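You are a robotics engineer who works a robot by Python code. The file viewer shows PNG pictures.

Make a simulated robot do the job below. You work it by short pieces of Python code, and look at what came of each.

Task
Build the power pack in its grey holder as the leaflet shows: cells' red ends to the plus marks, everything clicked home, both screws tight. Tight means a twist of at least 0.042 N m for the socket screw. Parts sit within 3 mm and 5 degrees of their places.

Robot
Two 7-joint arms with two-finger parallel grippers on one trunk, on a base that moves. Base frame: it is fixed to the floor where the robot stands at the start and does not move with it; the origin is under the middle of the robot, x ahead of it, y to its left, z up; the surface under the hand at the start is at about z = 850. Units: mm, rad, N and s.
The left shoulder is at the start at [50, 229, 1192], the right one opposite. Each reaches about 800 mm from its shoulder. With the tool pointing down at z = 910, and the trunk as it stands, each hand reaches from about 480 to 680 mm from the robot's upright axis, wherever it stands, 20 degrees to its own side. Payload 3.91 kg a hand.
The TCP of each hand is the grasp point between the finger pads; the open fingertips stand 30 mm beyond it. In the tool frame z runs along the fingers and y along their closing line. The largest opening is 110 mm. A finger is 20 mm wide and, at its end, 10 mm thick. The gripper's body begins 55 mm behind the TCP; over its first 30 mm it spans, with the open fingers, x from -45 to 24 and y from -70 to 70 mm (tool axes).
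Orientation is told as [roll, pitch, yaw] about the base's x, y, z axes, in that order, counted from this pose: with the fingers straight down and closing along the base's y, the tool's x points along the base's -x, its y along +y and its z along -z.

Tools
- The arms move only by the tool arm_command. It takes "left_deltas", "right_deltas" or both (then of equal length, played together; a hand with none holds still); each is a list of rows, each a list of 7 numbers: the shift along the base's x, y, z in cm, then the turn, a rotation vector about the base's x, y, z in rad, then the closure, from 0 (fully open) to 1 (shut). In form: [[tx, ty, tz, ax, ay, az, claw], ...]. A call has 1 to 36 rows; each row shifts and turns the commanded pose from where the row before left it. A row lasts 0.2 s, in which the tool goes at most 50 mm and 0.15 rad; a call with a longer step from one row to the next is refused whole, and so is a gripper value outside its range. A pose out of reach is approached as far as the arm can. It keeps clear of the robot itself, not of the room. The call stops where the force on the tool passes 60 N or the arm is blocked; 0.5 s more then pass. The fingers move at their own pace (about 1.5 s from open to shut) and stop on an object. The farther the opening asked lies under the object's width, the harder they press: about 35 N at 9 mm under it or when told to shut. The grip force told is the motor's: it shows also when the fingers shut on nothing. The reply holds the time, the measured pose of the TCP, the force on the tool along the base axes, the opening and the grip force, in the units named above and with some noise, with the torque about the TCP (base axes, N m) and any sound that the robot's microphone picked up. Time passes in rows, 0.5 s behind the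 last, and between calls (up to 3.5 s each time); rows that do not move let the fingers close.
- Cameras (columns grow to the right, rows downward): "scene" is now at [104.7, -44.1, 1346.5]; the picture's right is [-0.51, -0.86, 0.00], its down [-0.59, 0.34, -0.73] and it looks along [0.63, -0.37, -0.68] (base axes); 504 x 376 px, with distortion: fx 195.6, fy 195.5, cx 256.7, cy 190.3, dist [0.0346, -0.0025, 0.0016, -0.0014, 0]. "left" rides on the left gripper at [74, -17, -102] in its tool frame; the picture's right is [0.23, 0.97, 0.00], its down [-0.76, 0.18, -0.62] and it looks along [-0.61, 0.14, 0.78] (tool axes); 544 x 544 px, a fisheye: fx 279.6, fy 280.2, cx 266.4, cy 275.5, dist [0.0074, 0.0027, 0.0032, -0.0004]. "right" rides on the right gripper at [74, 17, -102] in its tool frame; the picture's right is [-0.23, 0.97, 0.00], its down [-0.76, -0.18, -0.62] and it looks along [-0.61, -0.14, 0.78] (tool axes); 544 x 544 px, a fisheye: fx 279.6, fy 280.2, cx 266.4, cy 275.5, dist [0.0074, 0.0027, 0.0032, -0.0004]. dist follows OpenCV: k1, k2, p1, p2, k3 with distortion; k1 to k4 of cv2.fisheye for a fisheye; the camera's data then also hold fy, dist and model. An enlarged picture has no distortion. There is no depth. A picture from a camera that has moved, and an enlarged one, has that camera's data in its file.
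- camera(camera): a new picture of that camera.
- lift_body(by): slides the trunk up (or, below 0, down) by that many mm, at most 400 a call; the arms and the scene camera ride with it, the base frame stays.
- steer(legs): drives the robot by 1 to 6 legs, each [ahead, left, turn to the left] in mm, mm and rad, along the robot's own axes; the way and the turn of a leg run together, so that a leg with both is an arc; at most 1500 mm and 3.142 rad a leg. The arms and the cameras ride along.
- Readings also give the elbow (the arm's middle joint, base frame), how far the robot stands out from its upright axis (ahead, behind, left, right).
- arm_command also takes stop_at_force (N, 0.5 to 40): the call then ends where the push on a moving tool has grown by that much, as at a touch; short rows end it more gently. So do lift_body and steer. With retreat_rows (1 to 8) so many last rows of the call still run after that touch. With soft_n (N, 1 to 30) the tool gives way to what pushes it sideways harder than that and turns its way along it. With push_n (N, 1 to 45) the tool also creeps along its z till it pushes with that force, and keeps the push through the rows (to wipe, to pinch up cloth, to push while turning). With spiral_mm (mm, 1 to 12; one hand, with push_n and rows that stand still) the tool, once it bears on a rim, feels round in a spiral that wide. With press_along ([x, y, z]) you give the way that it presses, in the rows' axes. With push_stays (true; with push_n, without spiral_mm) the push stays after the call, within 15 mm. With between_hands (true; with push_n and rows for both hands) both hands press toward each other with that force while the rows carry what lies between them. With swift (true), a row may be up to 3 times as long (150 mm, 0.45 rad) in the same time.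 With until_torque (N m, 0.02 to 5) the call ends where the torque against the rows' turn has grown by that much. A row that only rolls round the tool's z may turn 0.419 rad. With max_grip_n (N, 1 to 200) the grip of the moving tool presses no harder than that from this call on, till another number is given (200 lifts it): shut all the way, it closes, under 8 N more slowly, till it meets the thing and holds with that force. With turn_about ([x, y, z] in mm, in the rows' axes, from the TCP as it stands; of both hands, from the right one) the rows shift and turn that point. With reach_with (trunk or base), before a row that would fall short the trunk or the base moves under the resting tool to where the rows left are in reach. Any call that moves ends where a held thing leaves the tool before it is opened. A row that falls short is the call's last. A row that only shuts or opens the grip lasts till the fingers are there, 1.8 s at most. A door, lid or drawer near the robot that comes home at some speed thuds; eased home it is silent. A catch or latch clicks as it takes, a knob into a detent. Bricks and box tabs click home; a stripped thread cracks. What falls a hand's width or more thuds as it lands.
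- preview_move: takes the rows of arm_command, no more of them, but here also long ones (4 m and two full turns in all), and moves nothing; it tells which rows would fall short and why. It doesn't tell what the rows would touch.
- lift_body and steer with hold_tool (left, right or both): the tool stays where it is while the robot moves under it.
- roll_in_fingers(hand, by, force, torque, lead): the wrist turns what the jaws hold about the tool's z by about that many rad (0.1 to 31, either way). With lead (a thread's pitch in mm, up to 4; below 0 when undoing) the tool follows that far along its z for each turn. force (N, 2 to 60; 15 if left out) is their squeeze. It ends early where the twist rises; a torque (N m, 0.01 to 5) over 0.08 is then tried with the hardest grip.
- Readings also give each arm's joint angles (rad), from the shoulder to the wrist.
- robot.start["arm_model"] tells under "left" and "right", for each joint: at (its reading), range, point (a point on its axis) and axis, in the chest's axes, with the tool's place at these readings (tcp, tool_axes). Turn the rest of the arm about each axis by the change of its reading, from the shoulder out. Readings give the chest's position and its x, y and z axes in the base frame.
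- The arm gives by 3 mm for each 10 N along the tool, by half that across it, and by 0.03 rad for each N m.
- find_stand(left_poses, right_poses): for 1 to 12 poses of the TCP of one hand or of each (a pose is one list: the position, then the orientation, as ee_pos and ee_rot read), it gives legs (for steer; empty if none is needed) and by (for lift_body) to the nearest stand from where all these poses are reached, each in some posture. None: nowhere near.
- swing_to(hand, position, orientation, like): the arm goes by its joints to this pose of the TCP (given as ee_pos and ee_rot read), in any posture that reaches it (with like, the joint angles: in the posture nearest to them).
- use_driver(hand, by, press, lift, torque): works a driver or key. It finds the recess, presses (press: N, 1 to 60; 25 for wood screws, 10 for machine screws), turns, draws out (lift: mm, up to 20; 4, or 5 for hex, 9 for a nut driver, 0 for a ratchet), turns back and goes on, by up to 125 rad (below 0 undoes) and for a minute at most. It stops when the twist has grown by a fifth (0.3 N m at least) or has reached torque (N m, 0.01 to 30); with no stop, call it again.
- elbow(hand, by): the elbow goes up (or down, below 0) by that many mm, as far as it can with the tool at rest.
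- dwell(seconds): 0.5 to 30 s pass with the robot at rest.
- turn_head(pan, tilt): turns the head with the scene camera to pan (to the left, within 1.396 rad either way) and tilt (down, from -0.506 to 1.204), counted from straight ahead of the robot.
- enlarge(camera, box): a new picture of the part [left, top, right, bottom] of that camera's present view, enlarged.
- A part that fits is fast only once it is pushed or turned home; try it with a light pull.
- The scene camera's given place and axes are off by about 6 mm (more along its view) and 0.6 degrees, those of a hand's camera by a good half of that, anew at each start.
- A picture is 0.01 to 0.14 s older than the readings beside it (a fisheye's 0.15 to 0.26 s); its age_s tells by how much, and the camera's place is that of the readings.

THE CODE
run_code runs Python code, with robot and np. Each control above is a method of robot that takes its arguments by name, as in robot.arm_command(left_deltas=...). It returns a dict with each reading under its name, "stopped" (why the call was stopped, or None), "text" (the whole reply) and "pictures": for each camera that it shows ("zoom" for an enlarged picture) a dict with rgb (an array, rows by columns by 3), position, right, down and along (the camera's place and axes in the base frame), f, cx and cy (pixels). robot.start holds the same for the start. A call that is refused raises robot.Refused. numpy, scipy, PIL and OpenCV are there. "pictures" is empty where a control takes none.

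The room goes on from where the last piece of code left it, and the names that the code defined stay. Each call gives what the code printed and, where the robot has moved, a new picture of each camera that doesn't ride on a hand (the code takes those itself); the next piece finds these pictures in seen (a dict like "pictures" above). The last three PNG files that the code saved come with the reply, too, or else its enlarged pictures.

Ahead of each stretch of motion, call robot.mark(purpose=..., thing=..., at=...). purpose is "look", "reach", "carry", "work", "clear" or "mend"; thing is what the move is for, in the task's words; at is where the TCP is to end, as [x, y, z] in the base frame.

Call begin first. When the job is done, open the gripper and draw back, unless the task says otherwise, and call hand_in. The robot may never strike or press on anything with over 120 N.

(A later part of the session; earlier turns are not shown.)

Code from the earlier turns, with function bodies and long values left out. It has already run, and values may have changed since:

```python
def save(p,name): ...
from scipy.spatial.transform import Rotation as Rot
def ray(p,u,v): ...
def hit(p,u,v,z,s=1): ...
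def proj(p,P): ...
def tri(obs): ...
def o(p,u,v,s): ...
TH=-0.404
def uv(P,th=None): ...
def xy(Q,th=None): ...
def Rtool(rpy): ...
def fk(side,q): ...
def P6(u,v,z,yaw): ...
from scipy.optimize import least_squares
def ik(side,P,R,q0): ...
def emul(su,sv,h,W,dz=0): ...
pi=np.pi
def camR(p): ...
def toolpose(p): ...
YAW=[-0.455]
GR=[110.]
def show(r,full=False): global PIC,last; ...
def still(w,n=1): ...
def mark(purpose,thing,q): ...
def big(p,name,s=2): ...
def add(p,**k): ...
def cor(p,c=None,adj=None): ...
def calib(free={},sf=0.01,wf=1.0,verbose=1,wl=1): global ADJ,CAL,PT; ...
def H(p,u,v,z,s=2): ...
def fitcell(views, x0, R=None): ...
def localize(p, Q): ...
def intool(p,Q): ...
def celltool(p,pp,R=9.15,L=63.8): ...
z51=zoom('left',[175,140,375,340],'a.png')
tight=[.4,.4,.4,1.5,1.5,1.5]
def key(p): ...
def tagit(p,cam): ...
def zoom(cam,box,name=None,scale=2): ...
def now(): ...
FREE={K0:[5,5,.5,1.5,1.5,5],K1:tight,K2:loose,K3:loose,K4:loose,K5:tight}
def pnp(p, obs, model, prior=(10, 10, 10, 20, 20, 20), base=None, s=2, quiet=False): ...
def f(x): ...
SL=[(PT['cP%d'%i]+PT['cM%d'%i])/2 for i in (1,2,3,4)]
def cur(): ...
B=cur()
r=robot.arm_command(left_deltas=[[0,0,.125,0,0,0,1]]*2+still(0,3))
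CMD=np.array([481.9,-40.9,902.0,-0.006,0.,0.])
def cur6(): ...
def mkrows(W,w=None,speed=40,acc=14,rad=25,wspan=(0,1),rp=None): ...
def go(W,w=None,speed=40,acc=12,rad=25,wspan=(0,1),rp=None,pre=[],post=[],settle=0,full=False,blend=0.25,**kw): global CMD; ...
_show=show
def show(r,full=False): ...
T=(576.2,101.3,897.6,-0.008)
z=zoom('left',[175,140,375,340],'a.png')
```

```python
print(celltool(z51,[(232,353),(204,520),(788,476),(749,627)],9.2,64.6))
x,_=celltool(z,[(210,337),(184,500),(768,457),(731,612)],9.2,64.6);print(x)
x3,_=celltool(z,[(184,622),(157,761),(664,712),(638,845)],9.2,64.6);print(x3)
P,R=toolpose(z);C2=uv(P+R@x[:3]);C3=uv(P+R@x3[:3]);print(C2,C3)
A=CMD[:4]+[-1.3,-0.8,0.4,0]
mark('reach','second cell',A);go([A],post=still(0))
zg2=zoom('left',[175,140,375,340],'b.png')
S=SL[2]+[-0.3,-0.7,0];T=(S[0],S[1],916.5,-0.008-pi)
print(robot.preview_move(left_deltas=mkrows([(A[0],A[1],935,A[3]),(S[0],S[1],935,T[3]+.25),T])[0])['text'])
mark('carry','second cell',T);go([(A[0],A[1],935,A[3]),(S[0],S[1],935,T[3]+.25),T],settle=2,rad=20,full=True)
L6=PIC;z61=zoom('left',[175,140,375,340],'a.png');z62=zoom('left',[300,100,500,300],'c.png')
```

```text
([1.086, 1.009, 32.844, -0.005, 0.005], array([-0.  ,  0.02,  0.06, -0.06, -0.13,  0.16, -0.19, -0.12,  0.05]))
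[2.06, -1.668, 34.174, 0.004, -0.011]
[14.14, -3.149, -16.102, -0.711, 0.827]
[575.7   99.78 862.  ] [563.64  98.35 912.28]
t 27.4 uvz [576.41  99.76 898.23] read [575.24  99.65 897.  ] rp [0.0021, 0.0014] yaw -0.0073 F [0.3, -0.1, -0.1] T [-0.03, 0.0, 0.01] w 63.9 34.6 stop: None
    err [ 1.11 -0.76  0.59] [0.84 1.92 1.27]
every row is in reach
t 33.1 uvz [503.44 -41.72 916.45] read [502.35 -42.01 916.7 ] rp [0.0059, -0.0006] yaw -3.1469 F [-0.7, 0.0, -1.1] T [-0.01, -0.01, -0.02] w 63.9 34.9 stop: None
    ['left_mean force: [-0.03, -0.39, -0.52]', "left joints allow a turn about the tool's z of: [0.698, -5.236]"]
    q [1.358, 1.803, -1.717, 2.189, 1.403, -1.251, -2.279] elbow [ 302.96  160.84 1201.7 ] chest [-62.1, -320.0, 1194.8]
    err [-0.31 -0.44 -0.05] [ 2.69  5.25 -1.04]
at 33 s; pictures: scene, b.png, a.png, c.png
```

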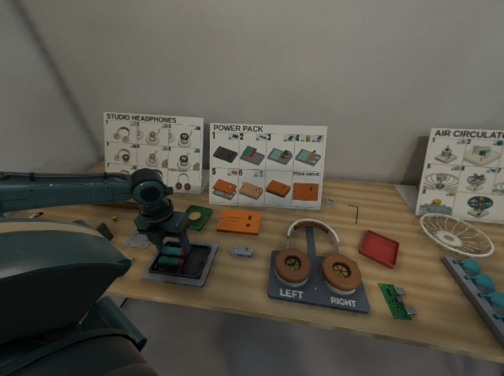

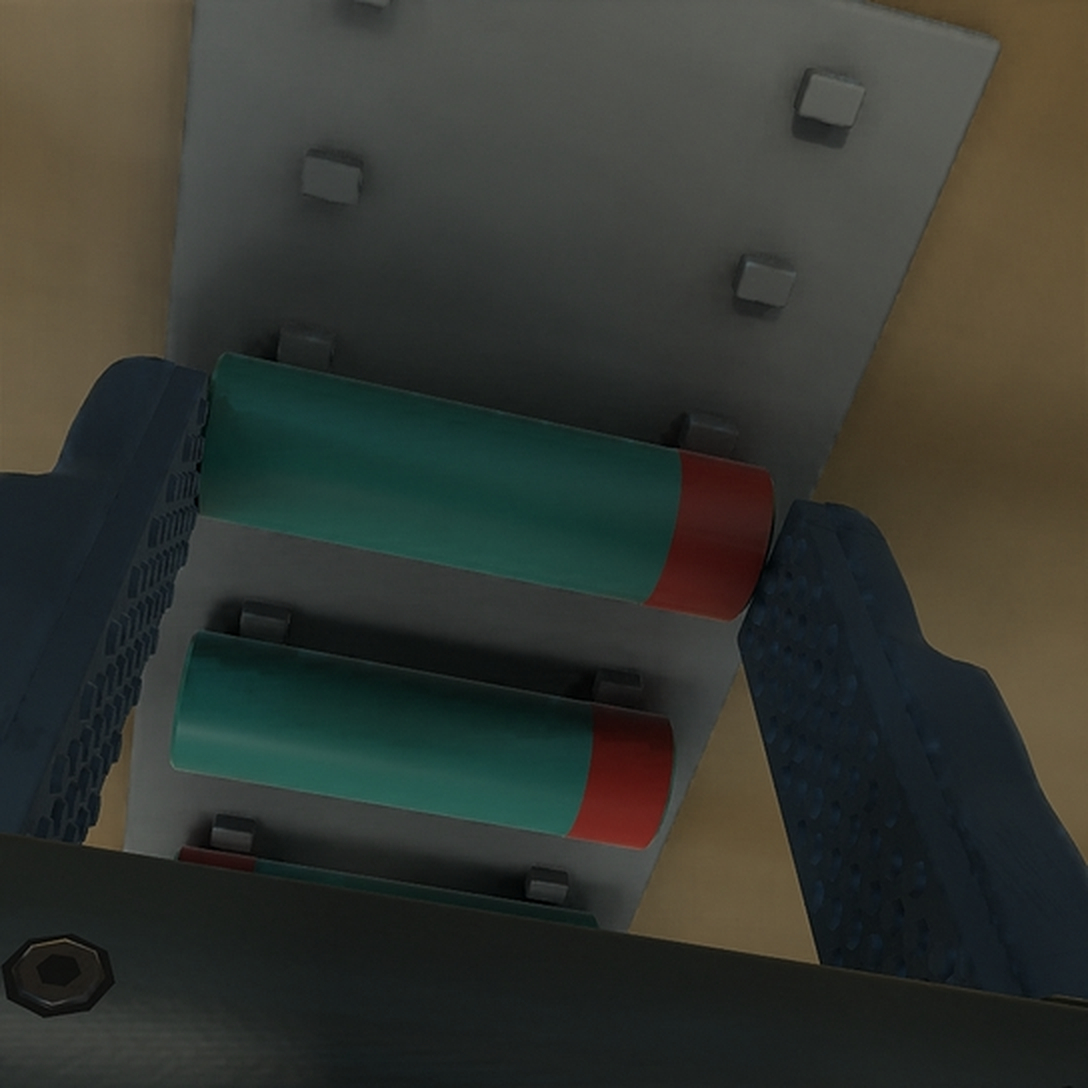

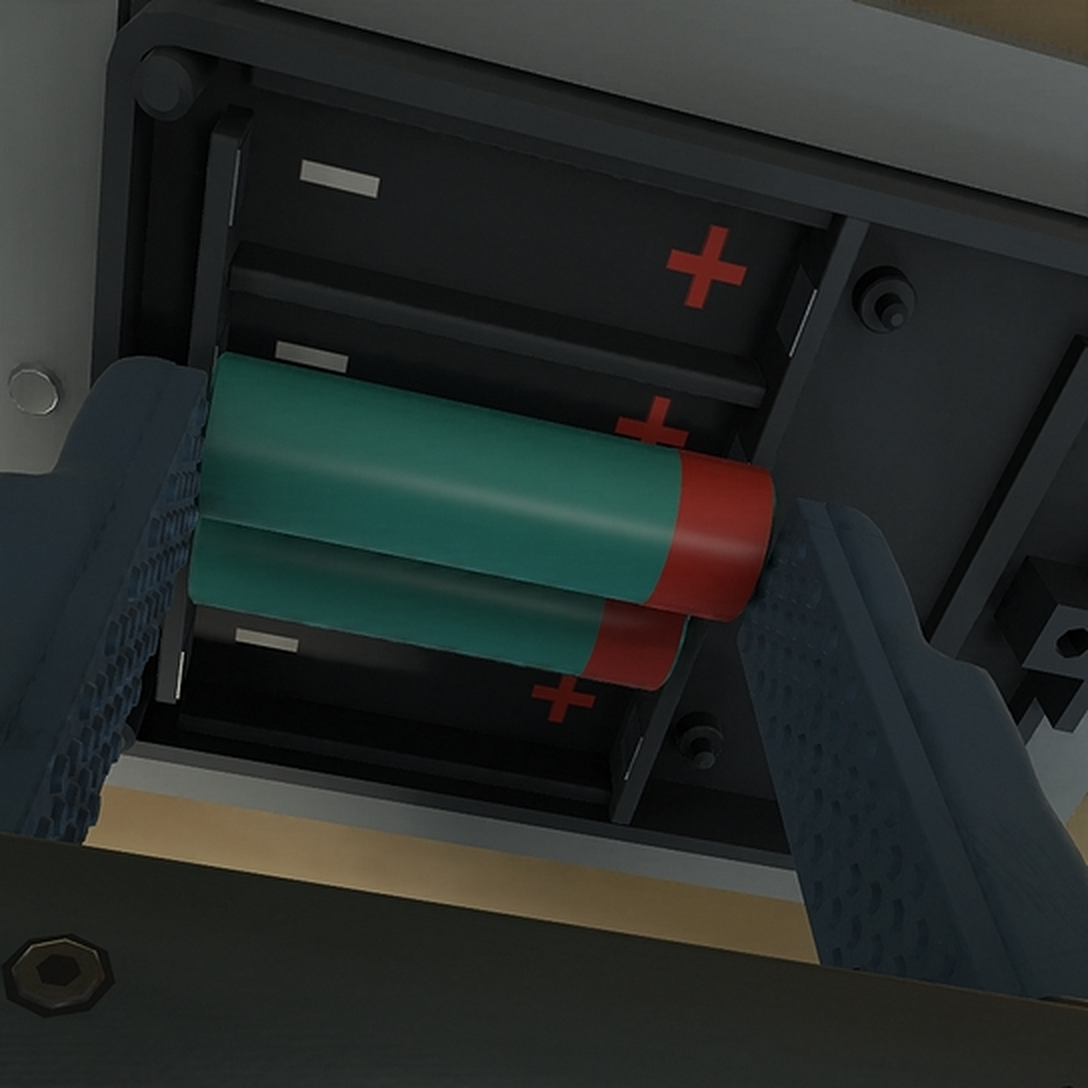

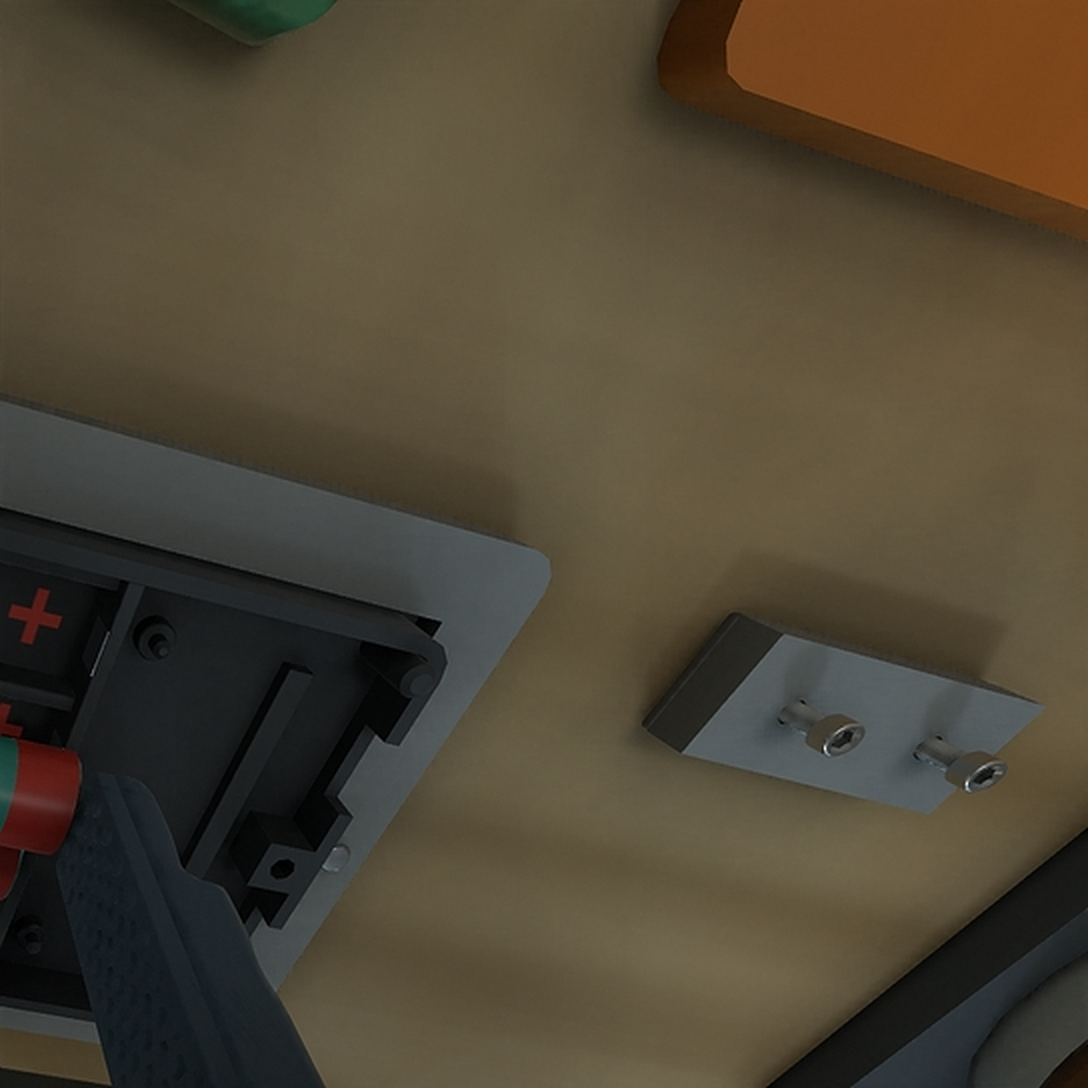

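```python
add(z62,s1=(843,739),s2=(984,776),k3=(783,632),k2=(684,754),k4=(1046,706),k1=(928,814),rivR=(335,859)); add(z61,rivL=(33,391))
FREE[key(L6)]=tight; calib(FREE)
def rigidfit(views,model,prior=(10,10,10,3,3,50),quiet=False):
    allp=np.array([model[n] for p,ob in views for n in ob]);c0=allp.mean(0)
    qs=[cor(p,adj={}) for p,ob in views]
    def tf(a,Q): return c0+a[:3]+Rot.from_rotvec(a[3:]/1000).apply(np.array(Q,float)-c0)
    def f(a): return np.r_[np.concatenate([(proj(q,xy(tf(a,model[n])))[0]+.5)*2-.5-np.array(x) for q,(p,ob) in zip(qs,views) for n,x in ob.items()]),a/np.array(prior)]
    r=least_squares(f,np.zeros(6),loss='soft_l1')
    if not quiet: print('fit',r.x,'res',r.fun[:-6].round(1))
    F=lambda Q: tf(r.x,Q); F.x=r.x; return F
BF=rigidfit([(z61,dict(p4=(706,267),m4=(340,178),postLf=(160,93),pinF=(896,318),cP4=(803,323),m1=(266,640),pinN=(704,762),cM1=(180,676),cP1=(634,759))),(z62,dict(holeR=(282,868),postRf=(416,683)))],PT)
def celltool(p,pp,R=9.2,L=64.6,x0=(0,0,35)):
    q=cor(p,adj={});P,Rt=toolpose(p);oc=Rt.T@(q['position']-P)
    def f(x):
        a=np.array([x[3],1,x[4]]);a/=np.linalg.norm(a);res=[]
        for i,(u,v) in enumerate(pp):
            d=Rt.T@ray(*o(q,u,v,2));n=np.cross(d,a);n/=np.linalg.norm(n);w=oc-x[:3]
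            res.append(abs(w@n)-R); t=np.linalg.lstsq(np.stack([d,-a],1),-w,rcond=None)[0]; res.append(t[1]-(-1 if i<2 else 1)*L/2)
        return res+[x[4]*10]
    s=least_squares(f,list(x0)+[0,0]); return s.x.round(3).tolist(),uv(P+Rt@s.x[:3])
print(celltool(z51,[(232,353),(204,520),(788,476),(749,627)]))
x,C=celltool(z61,[(224,351),(197,514),(772,471),(733,622)]);print(x,C)
x3,C3=celltool(z,[(184,622),(157,761),(664,712),(638,845)],x0=(-36,0,35));print(x3,C3)
print(celltool(z,[(210,337),(184,500),(768,457),(731,612)]))
SL=[BF((PT['cP%d'%i]+PT['cM%d'%i])/2) for i in (1,2,3,4)];print(SL, BF(PT['cM3'])-BF(PT['cP3']),CMD,cur6())
```

```text
cal [-3.2   0.87 -2.88  2.35 -2.62  3.9   0.    9.72  0.64] sd [0.43 0.24 0.63 1.94 1.39 1.03 0.01 0.08 0.24] ss 247.7 612
  adj [ 342.24   60.83 1227.6 ] [ 1.26  0.61  0.26  1.39  0.14 -1.8 ]
  adj [ 338.02 -538.04 1227.7 ] [ 0.08  0.01  0.05  0.25 -0.64 -0.41]
  adj [ 395.7   -47.69 1103.9 ] [-1.47 -0.9  -0.24 -5.26  0.91 -8.2 ]
  adj [ 466.81   88.2  1025.4 ] [-2.69  0.25  0.36  0.1   0.72  0.85]
  adj [ 407.66  -53.78 1017.3 ] [ 0.06 -0.34  4.31 -0.12 -1.03 -0.97]
  adj [15.54  6.64  0.  ] [ 0.1   0.    0.04 -1.36 -0.11 -0.93]
  adj [30.44 13.01  0.  ] [-0.16 -0.01 -0.36 -0.1  -0.35  2.21]
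holeL [494.19  -0.91 868.89] [0.15, 0.15, 0.13]
holeR [ 493.03 -126.24  868.42] [0.03, 0.06, 0.04, 0.04, 0.03]
p1 [460.21 -62.98 856.  ] [0.04, 0.08, 0.08, 0.04, 0.09]
m4 [527.34 -18.47 855.75] [0.07, 0.05, 0.04, 0.03]
cP1 [460.25 -73.08 867.84] [0.05, 0.06, 0.06, 0.05]
cM1 [460.83  -7.11 868.01] [0.19, 0.07, 0.04, 0.09]
s1 [ 542.15 -208.35  872.92] [0.2, 0.15, 0.23, 0.26, 0.29, 0.05]
k1 [ 529.76 -254.32  861.45] [0.08, 0.12, 0.13, 0.23, 0.12, 0.11]
k2 [ 530.31 -194.3   861.36] [0.13, 0.09, 0.17, 0.06, 0.2, 0.49]
but [614.54 231.56 866.85] [0.09, 0.09]
g1 [428.04  74.61 860.  ] [0.3, 0.1, 0.23]
fit [-0.42 -0.19  0.58  1.48  1.09 -1.5 ] res [-0.2 -0.1 -0.7 -1.   3.1  1.8 -1.6  0.9 -0.3 -4.2 -0.1  2.7  1.2  0.1
 -1.5 -1.2 -0.2 -2.5  1.6 -0.   1.7  3.7]
([0.533, 1.121, 33.889, -0.005, 0.005], array([480.78, -35.79, 881.95]))
[-0.574, -0.075, 36.582, -0.003, -0.002] [502.84 -41.86 879.87]
[-37.186, -1.553, 35.729, -0.0, -0.004] [614.95  99.56 860.43]
([1.508, -1.557, 35.218, 0.004, -0.011], array([576.25,  99.89, 860.96]))
[array([460.16, -40.23, 868.58]), array([482.38, -40.54, 868.66]), array([504.53, -40.77, 868.8 ]), array([526.72, -40.98, 868.57])] [ 0.65 65.89  0.35] [503.67 -41.39 916.49  -3.15   0.     0.  ] [503.44 -41.72 916.45  -3.15   0.01  -0.  ]
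at 33 s; pictures: none, as the robot has not moved
```

```python
def align(goal,tol=(1.0,0.5),n=3,dz=0):
    # goal: wanted actual u, v, yaw
    global CMD
    for i in range(n):
        a=cur6(); d=np.array([goal[0]-a[0],goal[1]-a[1],dz if i==0 else 0,goal[2]-a[3]])
        if abs(d[0])<tol[0] and abs(d[1])<tol[1]: break
        if i>0: d*=0.8
        go([CMD[:4]+d],speed=5,acc=4,settle=1,blend=0)
    print('aligned off by',(cur6()[[0,1,3]]-goal).round(3).tolist())
a=cur6();goal=np.array([a[0]+1.7,a[1]+1.3,a[3]-0.001])
mark('carry','second cell',[goal[0],goal[1],916]);align(goal)
B=CMD[:4].copy();B[2]=894
mark('work','second cell',[B[0],B[1],901]); r=go([B],speed=3,acc=3,stop_at_force=18)
zoom('left',[175,140,375,340],'a.png');zs=zoom('scene',[150,240,200,277],'c.png')
```

```text
t 33.6 uvz [505.33 -40.95 916.54] read [505.06 -40.96 914.7 ] rp [0.004, 0.0004] yaw -3.1447 F [0.9, -0.2, -0.2] T [-0.05, 0.01, 0.0] w 63.9 34.6 stop: None
    err [-0.05 -0.86  0.05] [5.24 2.01 0.2 ]
t 34.1 uvz [505.36 -40.67 916.74] read [505.06 -40.96 914.6 ] rp [0.004, 0.0004] yaw -3.1545 F [-0.7, 0.4, -0.2] T [0.01, 0.03, 0.0] w 63.9 35.3 stop: None
    err [ 0.13 -1.    0.25] [-2.02  1.96  0.2 ]
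aligned off by [0.215, -0.248, -0.007]
t 36.5 uvz [505.16 -40.77 900.29] read [505.41 -41.02 900.3 ] rp [0.0016, 0.0004] yaw -3.1527 F [1.3, 0.5, 4.3] T [0.01, -0.01, 0.01] w 63.9 35.4 stop: stopped in row 8 (left hand): the force on the tool changed by as much as was asked
    ['heard: snap']
at 37 s; pictures: scene, a.png, c.png
```

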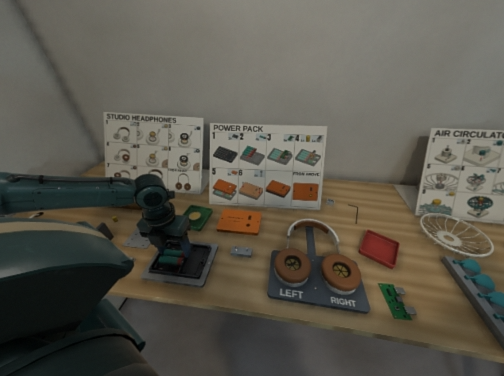

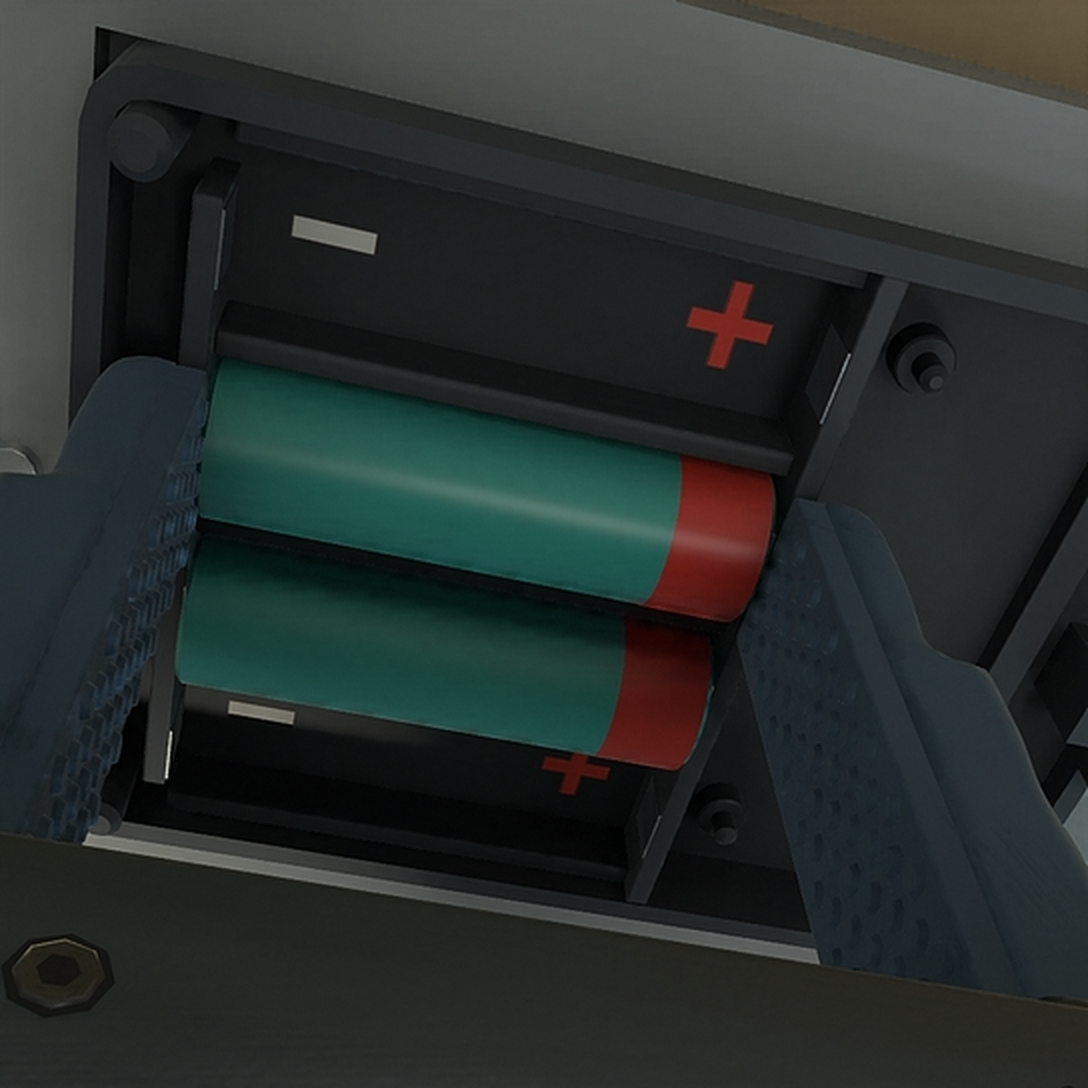

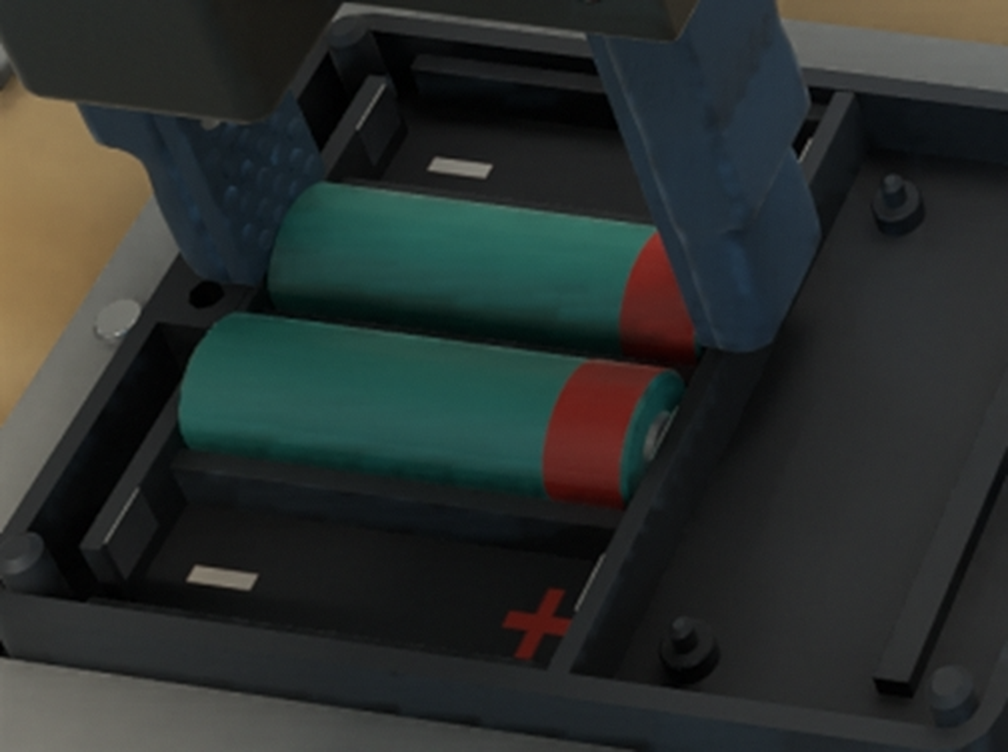

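```python
T=(614.3-5.5,99.9,897.4,-0.008-pi)
W=[(CMD[0],CMD[1],935,CMD[3]),(T[0],T[1],935,T[3]),T]
print(robot.preview_move(left_deltas=mkrows(W)[0])['text'])
mark('reach','third cell',T)
go(W,pre=still(76),settle=2,rp=(0,0),full=True)
z=zoom('left',[175,140,375,340],'a.png'); zb3=zoom('left',[20,100,200,280],'b.png')
```

```text
every row is in reach
t 39.3 uvz [607.98 100.27 897.68] read [607.8   99.54 897.7 ] rp [0.0027, 0.0009] yaw -3.1527 F [0.1, -0.2, -0.6] T [0.0, 0.02, 0.01] w 75.8 0.0 stop: None
    ['left_mean force: [0.05, 0.24, 0.12]', "left joints allow a turn about the tool's z of: [0.0, -5.76]"]
    q [1.274, 1.703, -1.662, 1.52, 1.635, -1.185, -2.894] elbow [ 328.63  152.46 1200.2 ] chest [-62.1, -320.0, 1194.8]
    err [-0.82  0.37  0.28] [-3.09  2.74  0.86]
at 39 s; pictures: scene, a.png, b.png
```

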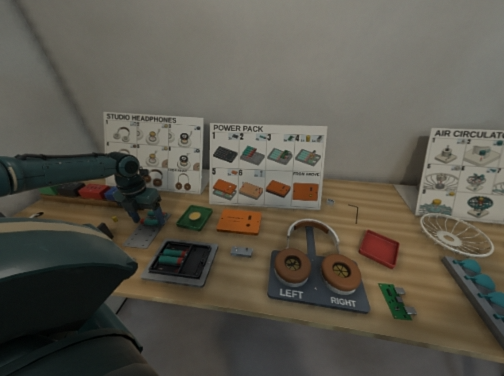

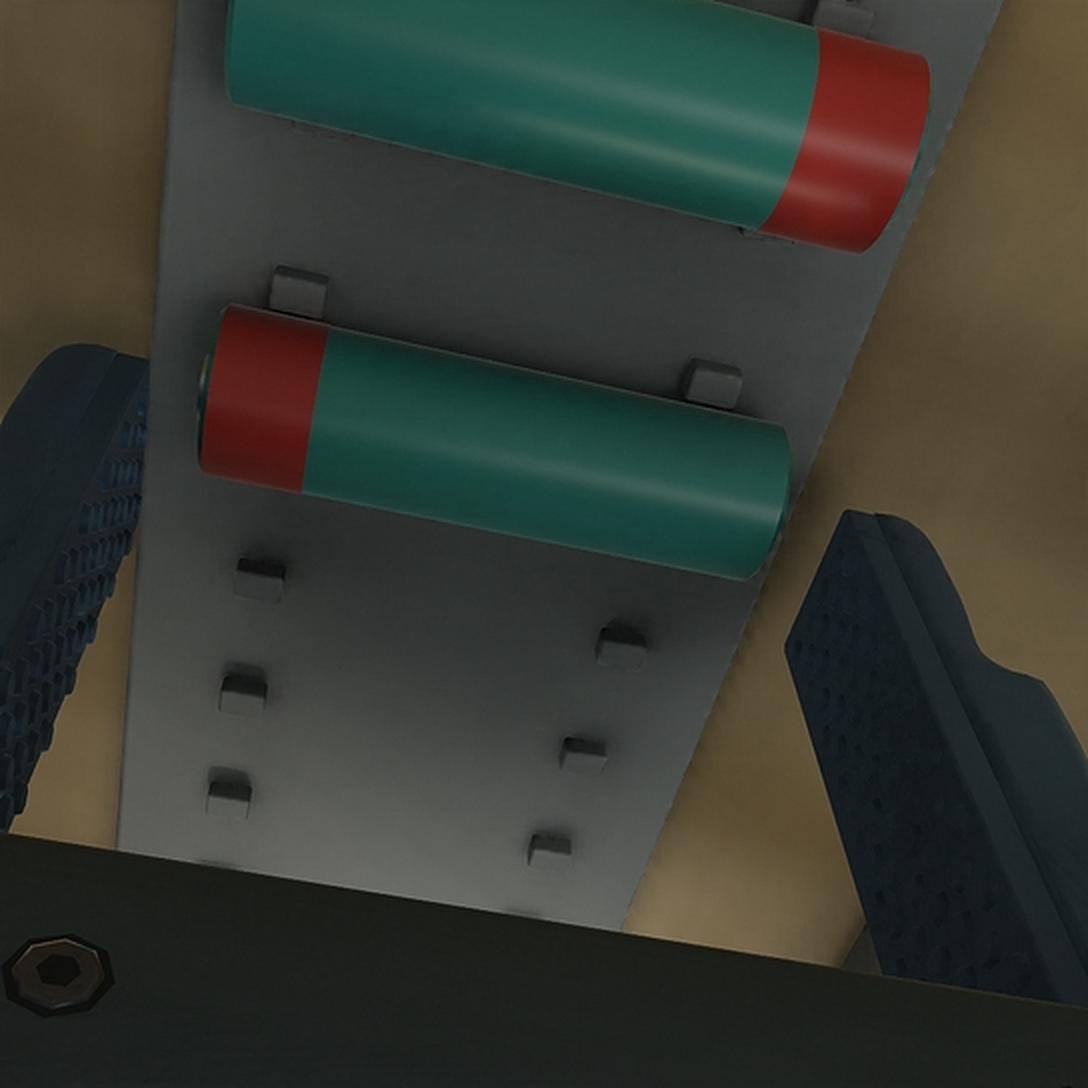

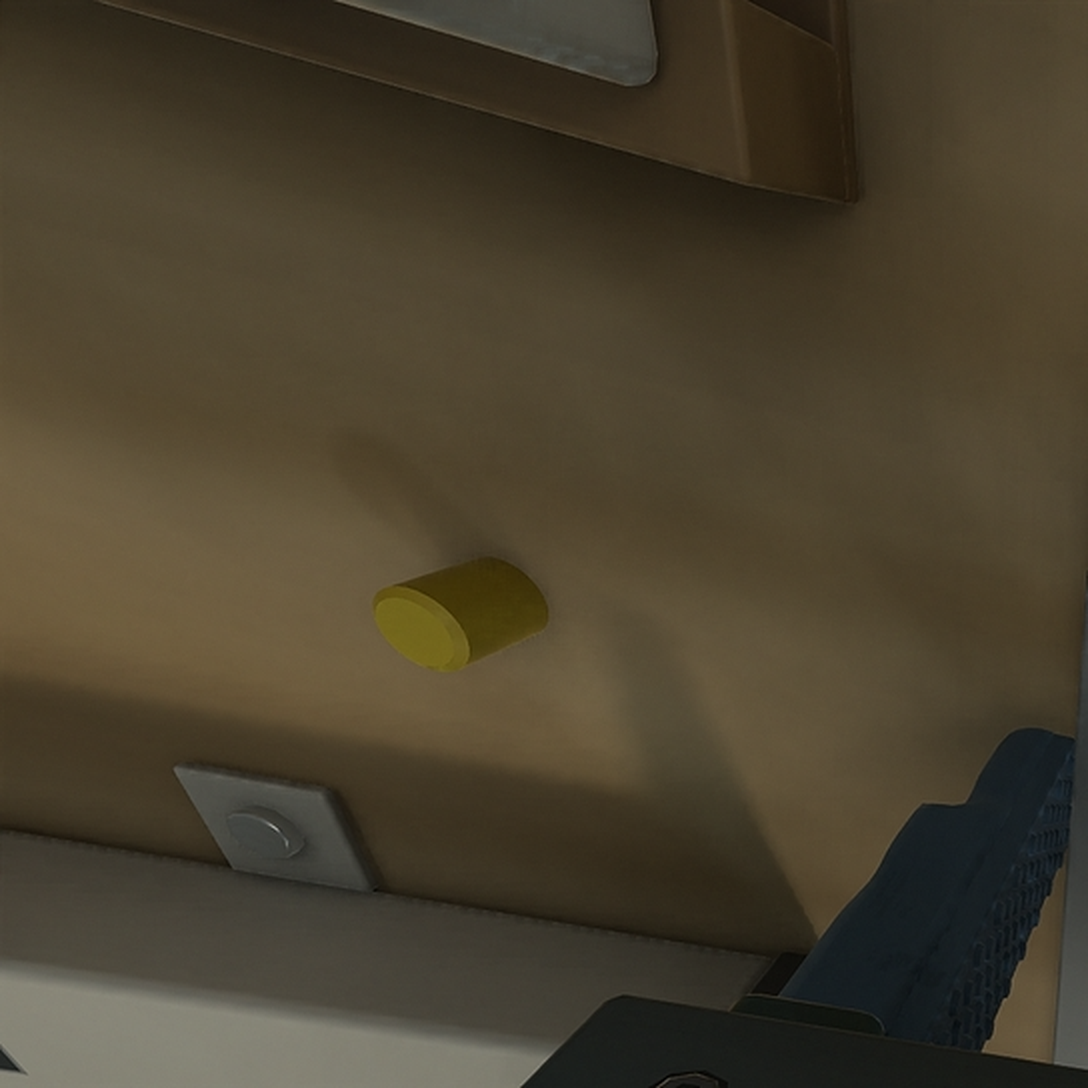

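```python
add(zb3,but=(415,632));FREE[key(zb3)]=tight;calib(FREE,verbose=0);print(PT['but'])
x,C=celltool(z,[(228,303),(201,470),(787,428),(748,579)],x0=(5,0,35));print(x,C)
print(H(z,927,58,861.3),H(z,864,253,861.3),H(z,229,101,861.3))
mark('reach','third cell',CMD);r=robot.arm_command(left_deltas=still(0));show(r);GR[0]=0
S=SL[0];T=(S[0]+x[0],S[1]-0.5,917.5,-0.008)
mark('carry','third cell',T);go([(CMD[0],CMD[1],935,CMD[3]),(T[0],T[1],935,T[3]-.25),T],settle=2,rad=20,full=True,rp=(0,0))
z71=zoom('left',[175,140,375,340],'a.png');z72=zoom('left',[40,70,240,290],'b.png')
```

```text
cal [-2.94  0.71 -2.9   0.78 -1.91  3.63  0.    9.74  0.69] sd [0.43 0.23 0.65 1.84 1.35 1.02 0.01 0.08 0.25] ss 253.5 621
  adj [ 342.24   60.83 1227.6 ] [ 0.64  0.77  0.89  1.61 -0.11 -1.12]
  adj [ 338.02 -538.04 1227.7 ] [ 0.08  0.01  0.03  0.13 -0.52 -0.5 ]
  adj [ 395.7   -47.69 1103.9 ] [-1.82 -0.89 -0.07 -4.69  0.1  -7.52]
  adj [ 466.81   88.2  1025.4 ] [-2.54  0.65  0.77  0.62  1.23  1.3 ]
  adj [ 407.66  -53.78 1017.3 ] [ 0.06 -0.2   4.42  0.07 -1.1  -0.37]
  adj [15.54  6.64  0.  ] [ 0.11  0.14  0.14 -1.18 -0.18 -0.34]
  adj [30.44 13.01  0.  ] [-0.06  0.12 -0.28  0.43 -0.77  2.14]
  adj [36.14 15.45  0.  ] [-0.09 -0.34 -0.31 -1.22  0.13  0.22]
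[614.36 232.38 867.56]
[4.989, -0.19, 36.872, -0.0, 0.001] [613.   100.31 860.82]
[661.33  68.7  861.3 ] [642.84  67.56 861.3 ] [643.41 133.25 861.3 ]
t 40.3 uvz [608.02 100.32 897.75] read [607.8   99.54 897.8 ] rp [0.0024, 0.0012] yaw -3.1529 F [-0.5, 0.7, 0.7] T [0.03, -0.03, -0.02] w 63.8 35.4 stop: None
    ['left_mean force: [0.1, -0.04, 0.14]']
t 46.0 uvz [464.7  -41.28 918.03] read [464.01 -42.63 917.9 ] rp [0.0043, 0.0074] yaw -0.0062 F [-0.2, 0.3, -0.7] T [-0.02, 0.0, -0.04] w 63.8 34.9 stop: None
    ['left_mean force: [-0.12, -0.32, -0.59]', "left joints allow a turn about the tool's z of: [3.84, -2.094]"]
    q [1.374, 1.89, -1.766, 2.314, 1.356, -1.258, 0.902] elbow [ 277.64  169.7  1207.6 ] chest [-62.1, -320.0, 1194.7]
    err [-0.45 -0.55  0.53] [1.8  4.32 7.42]
at 46 s; pictures: scene, a.png, b.png
```

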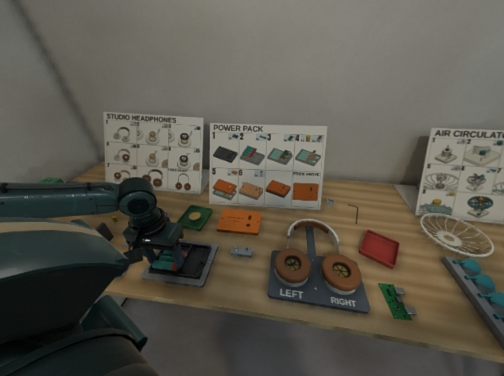

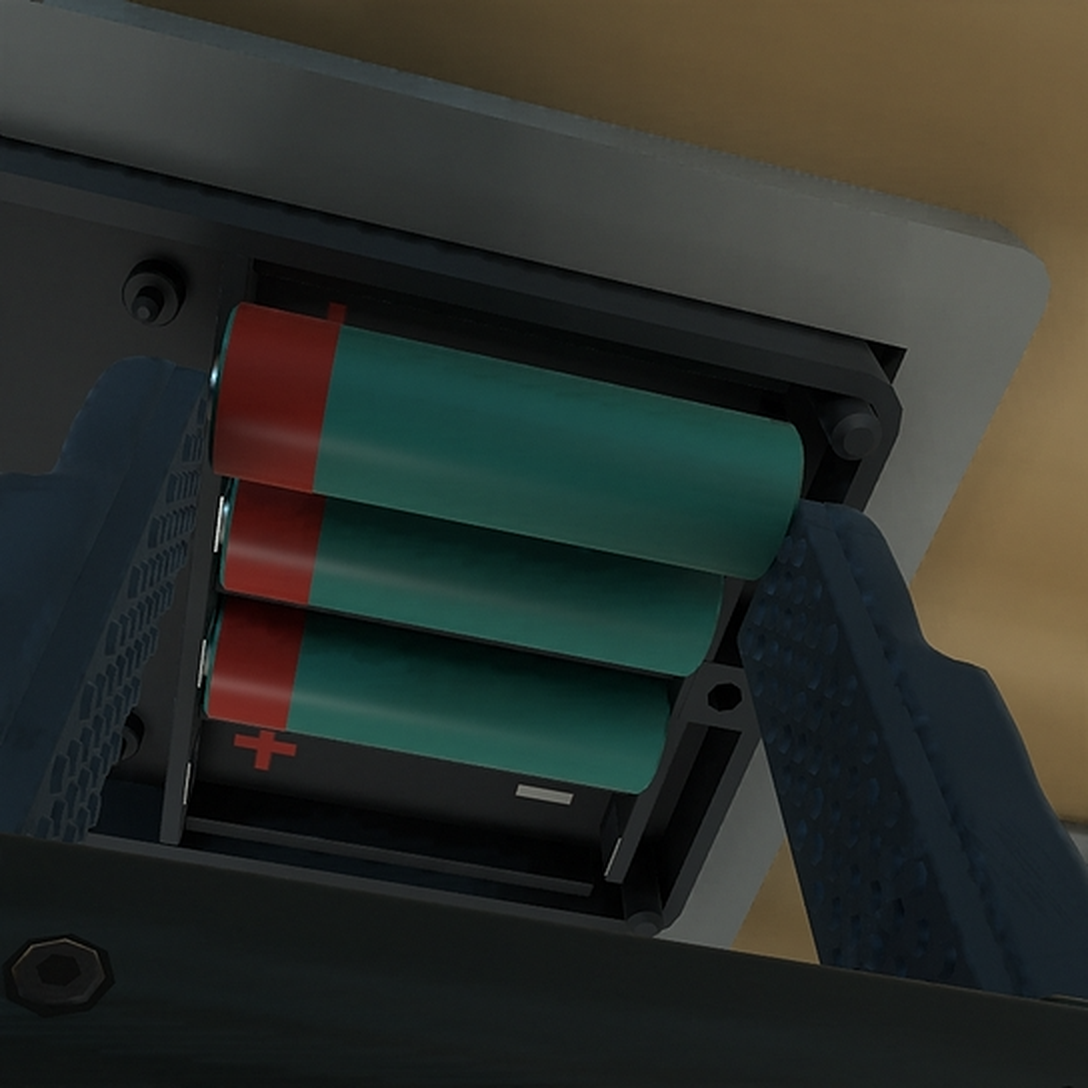

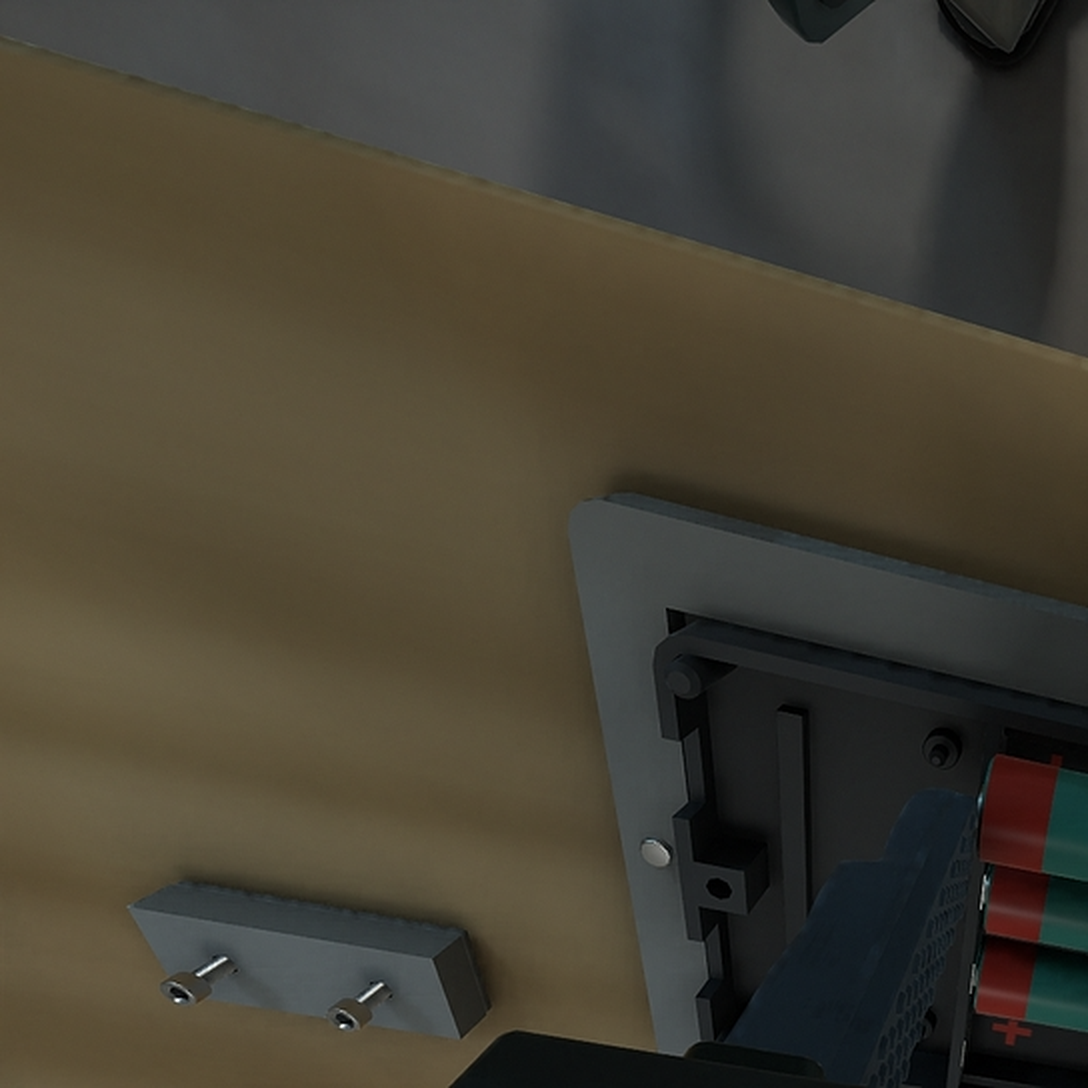

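```python
BF=rigidfit([(z71,dict(p4=(265,750),m4=(544,795),postLn=(856,440),pinN=(144,313),holeL=(725,697),cP2=(218,524),cM4=(615,858),cP4=(186,784))),(z72,dict(holeR=(718,889),postRn=(680,679)))],PT)
x,C=celltool(z71,[(242,301),(213,468),(800,427),(759,580)],x0=(5,0,35));print(x,C)
SL=[BF((PT['cP%d'%i]+PT['cM%d'%i])/2) for i in (1,2,3,4)];d=BF(PT['cM1']+PT['cM4'])-BF(PT['cP1']+PT['cP4']);sy=-d[0]/d[1];print(SL[0],sy,BF(PT['postLn']))
a=cur6();goal=np.array([a[0]+SL[0][0]-C[0],a[1]+SL[0][1]+0.4-C[1],sy-x[3]*.5]);print(goal,a)
assert np.abs(goal[:2]-a[:2]).max()<3
mark('carry','third cell',[goal[0],goal[1],918]);align(goal)
B=CMD[:4].copy();B[2]=894
mark('work','third cell',[B[0],B[1],901]); r=go([B],speed=3,acc=3,stop_at_force=18)
zoom('left',[175,140,375,340],'a.png');zs=zoom('scene',[150,240,200,277],'c.png')
```

```text
fit [ 0.82  0.35  1.11 -0.15 -0.9  -2.74] res [-0.1 -2.  -0.5  0.4  1.2 -1.2 -0.8 -1.  -0.2  2.5  0.4  0.7 -1.4 -0.2
  0.6  0.2  0.3 -0.1  0.2  2. ]
[5.438, 1.163, 36.839, -0.003, -0.001] [459.   -39.92 881.24]
[461.37 -39.46 869.01] -0.008204086973117669 [452.21   1.14 874.41]
[467.07 -40.42  -0.01] [464.7  -41.28 918.03  -0.01   0.     0.01]
t 46.6 uvz [466.61 -41.19 917.8 ] read [467.32 -41.98 917.8 ] rp [0.0011, 0.007] yaw -0.007 F [0.5, 0.7, -0.5] T [0.0, 0.02, 0.02] w 63.8 34.7 stop: None
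    err [-0.79 -1.18  0.17] [1.03 0.04 5.18]
t 47.1 uvz [467.87 -39.49 916.81] read [467.03 -40.79 917.6 ] rp [0.0023, 0.0072] yaw -0.0076 F [-0.2, -0.7, -0.4] T [-0.02, -0.01, 0.01] w 63.8 34.8 stop: None
    err [ 0.1  -0.09 -0.82] [0.2  1.2  5.32]
t 47.6 uvz [467.17 -42.01 916.75] read [465.84 -42.07 916.6 ] rp [0.0023, 0.0053] yaw -0.0085 F [-0.7, 0.0, -1.5] T [0.02, -0.02, 0.04] w 63.8 34.7 stop: None
    err [ 0.04 -1.86 -0.88] [-1.44  1.24  3.46]
aligned off by [0.098, -1.585, -0.002]
t 50.0 uvz [467.77 -42.33 899.48] read [465.96 -42.34 900.2 ] rp [0.0062, 0.0045] yaw -0.0093 F [-2.5, 1.2, 1.8] T [-0.02, 0.04, -0.06] w 63.8 35.1 stop: stopped in row 8 (left hand): the force on the tool changed by as much as was asked
    ['heard: snap']
at 50 s; pictures: scene, a.png, c.png
```

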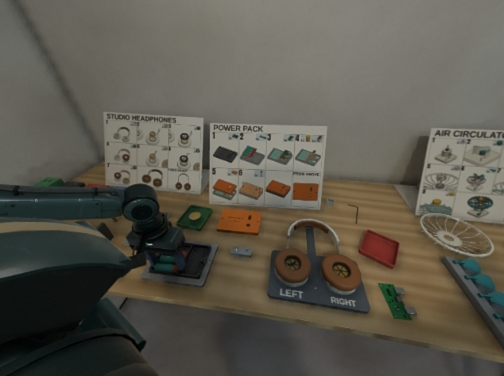

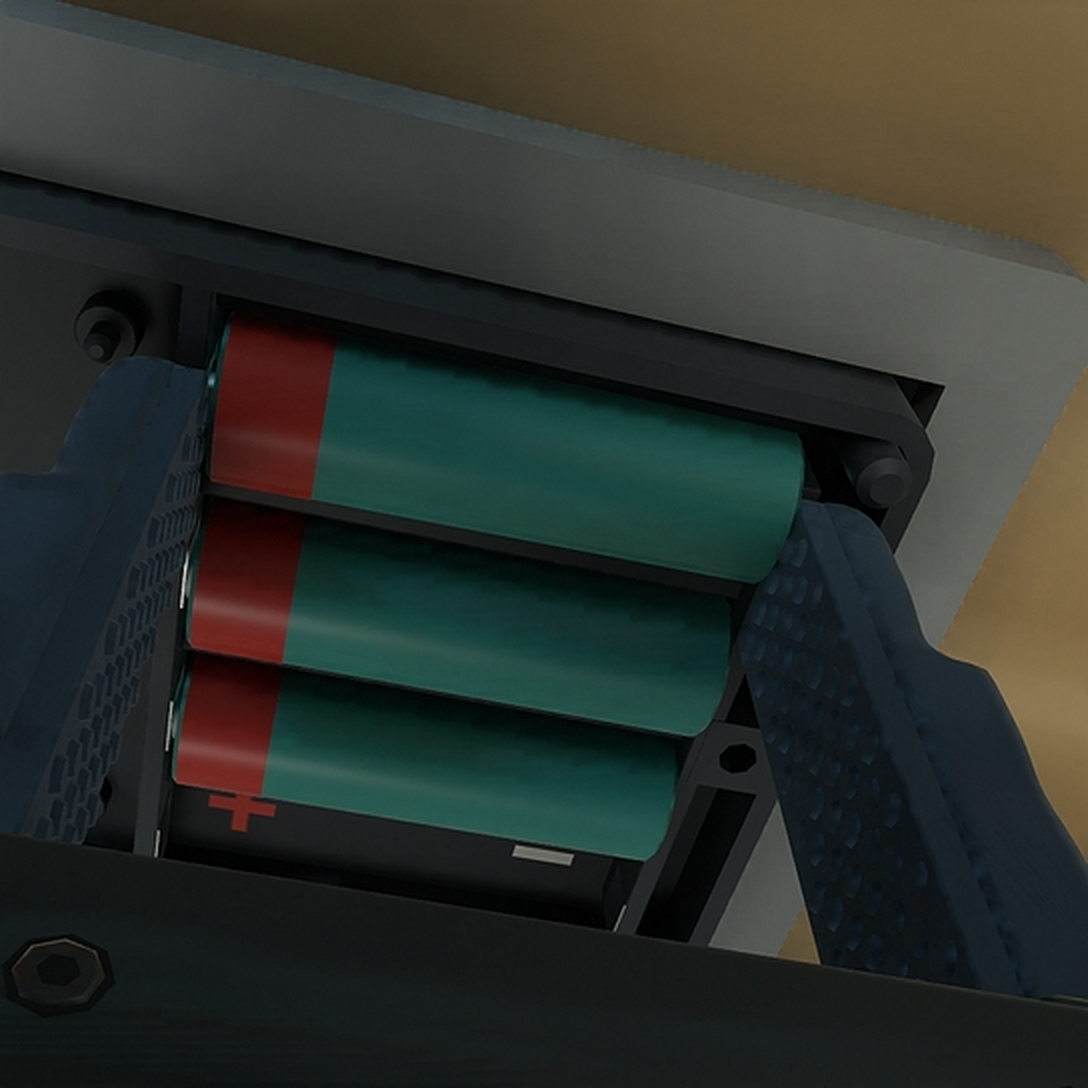

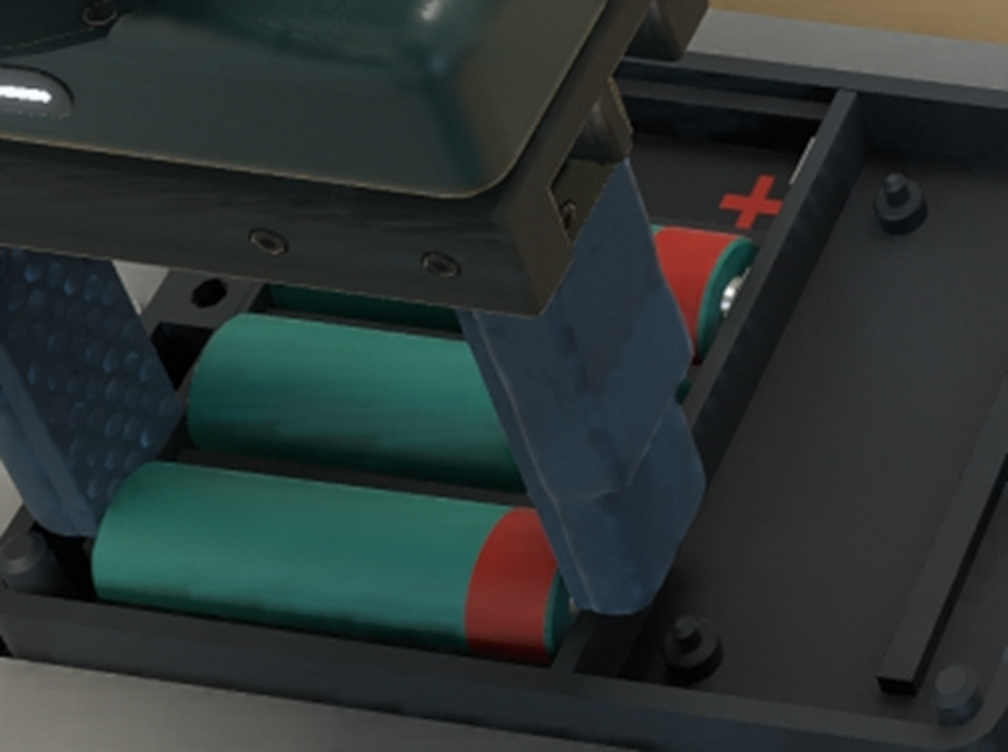

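```python
T=(652.6-5.8,101.0,897.4,-0.008)
mark('reach','fourth cell',T)
go([(CMD[0],CMD[1],935,CMD[3]),(T[0],T[1],935,T[3]),T],pre=still(76),settle=2,rp=(0,0),full=True)
z=zoom('left',[175,140,375,340],'a.png')
```

```text
t 53.0 uvz [646.17  99.71 895.37] read [645.79 100.23 896.8 ] rp [0.0022, 0.0009] yaw -0.0093 F [-0.8, -0.8, 0.2] T [0.01, 0.02, 0.02] w 75.9 0.1 stop: None
    ['left_mean force: [-0.04, -0.29, -0.33]', "left joints allow a turn about the tool's z of: [3.142, -2.793]"]
    q [1.281, 1.58, -1.641, 1.339, 1.658, -1.223, 0.192] elbow [ 363.57  136.62 1188.7 ] chest [-62.1, -320.0, 1194.7]
    err [-0.63 -1.29 -2.03] [-1.33  2.2   0.87]
at 53 s; pictures: scene, a.png
```

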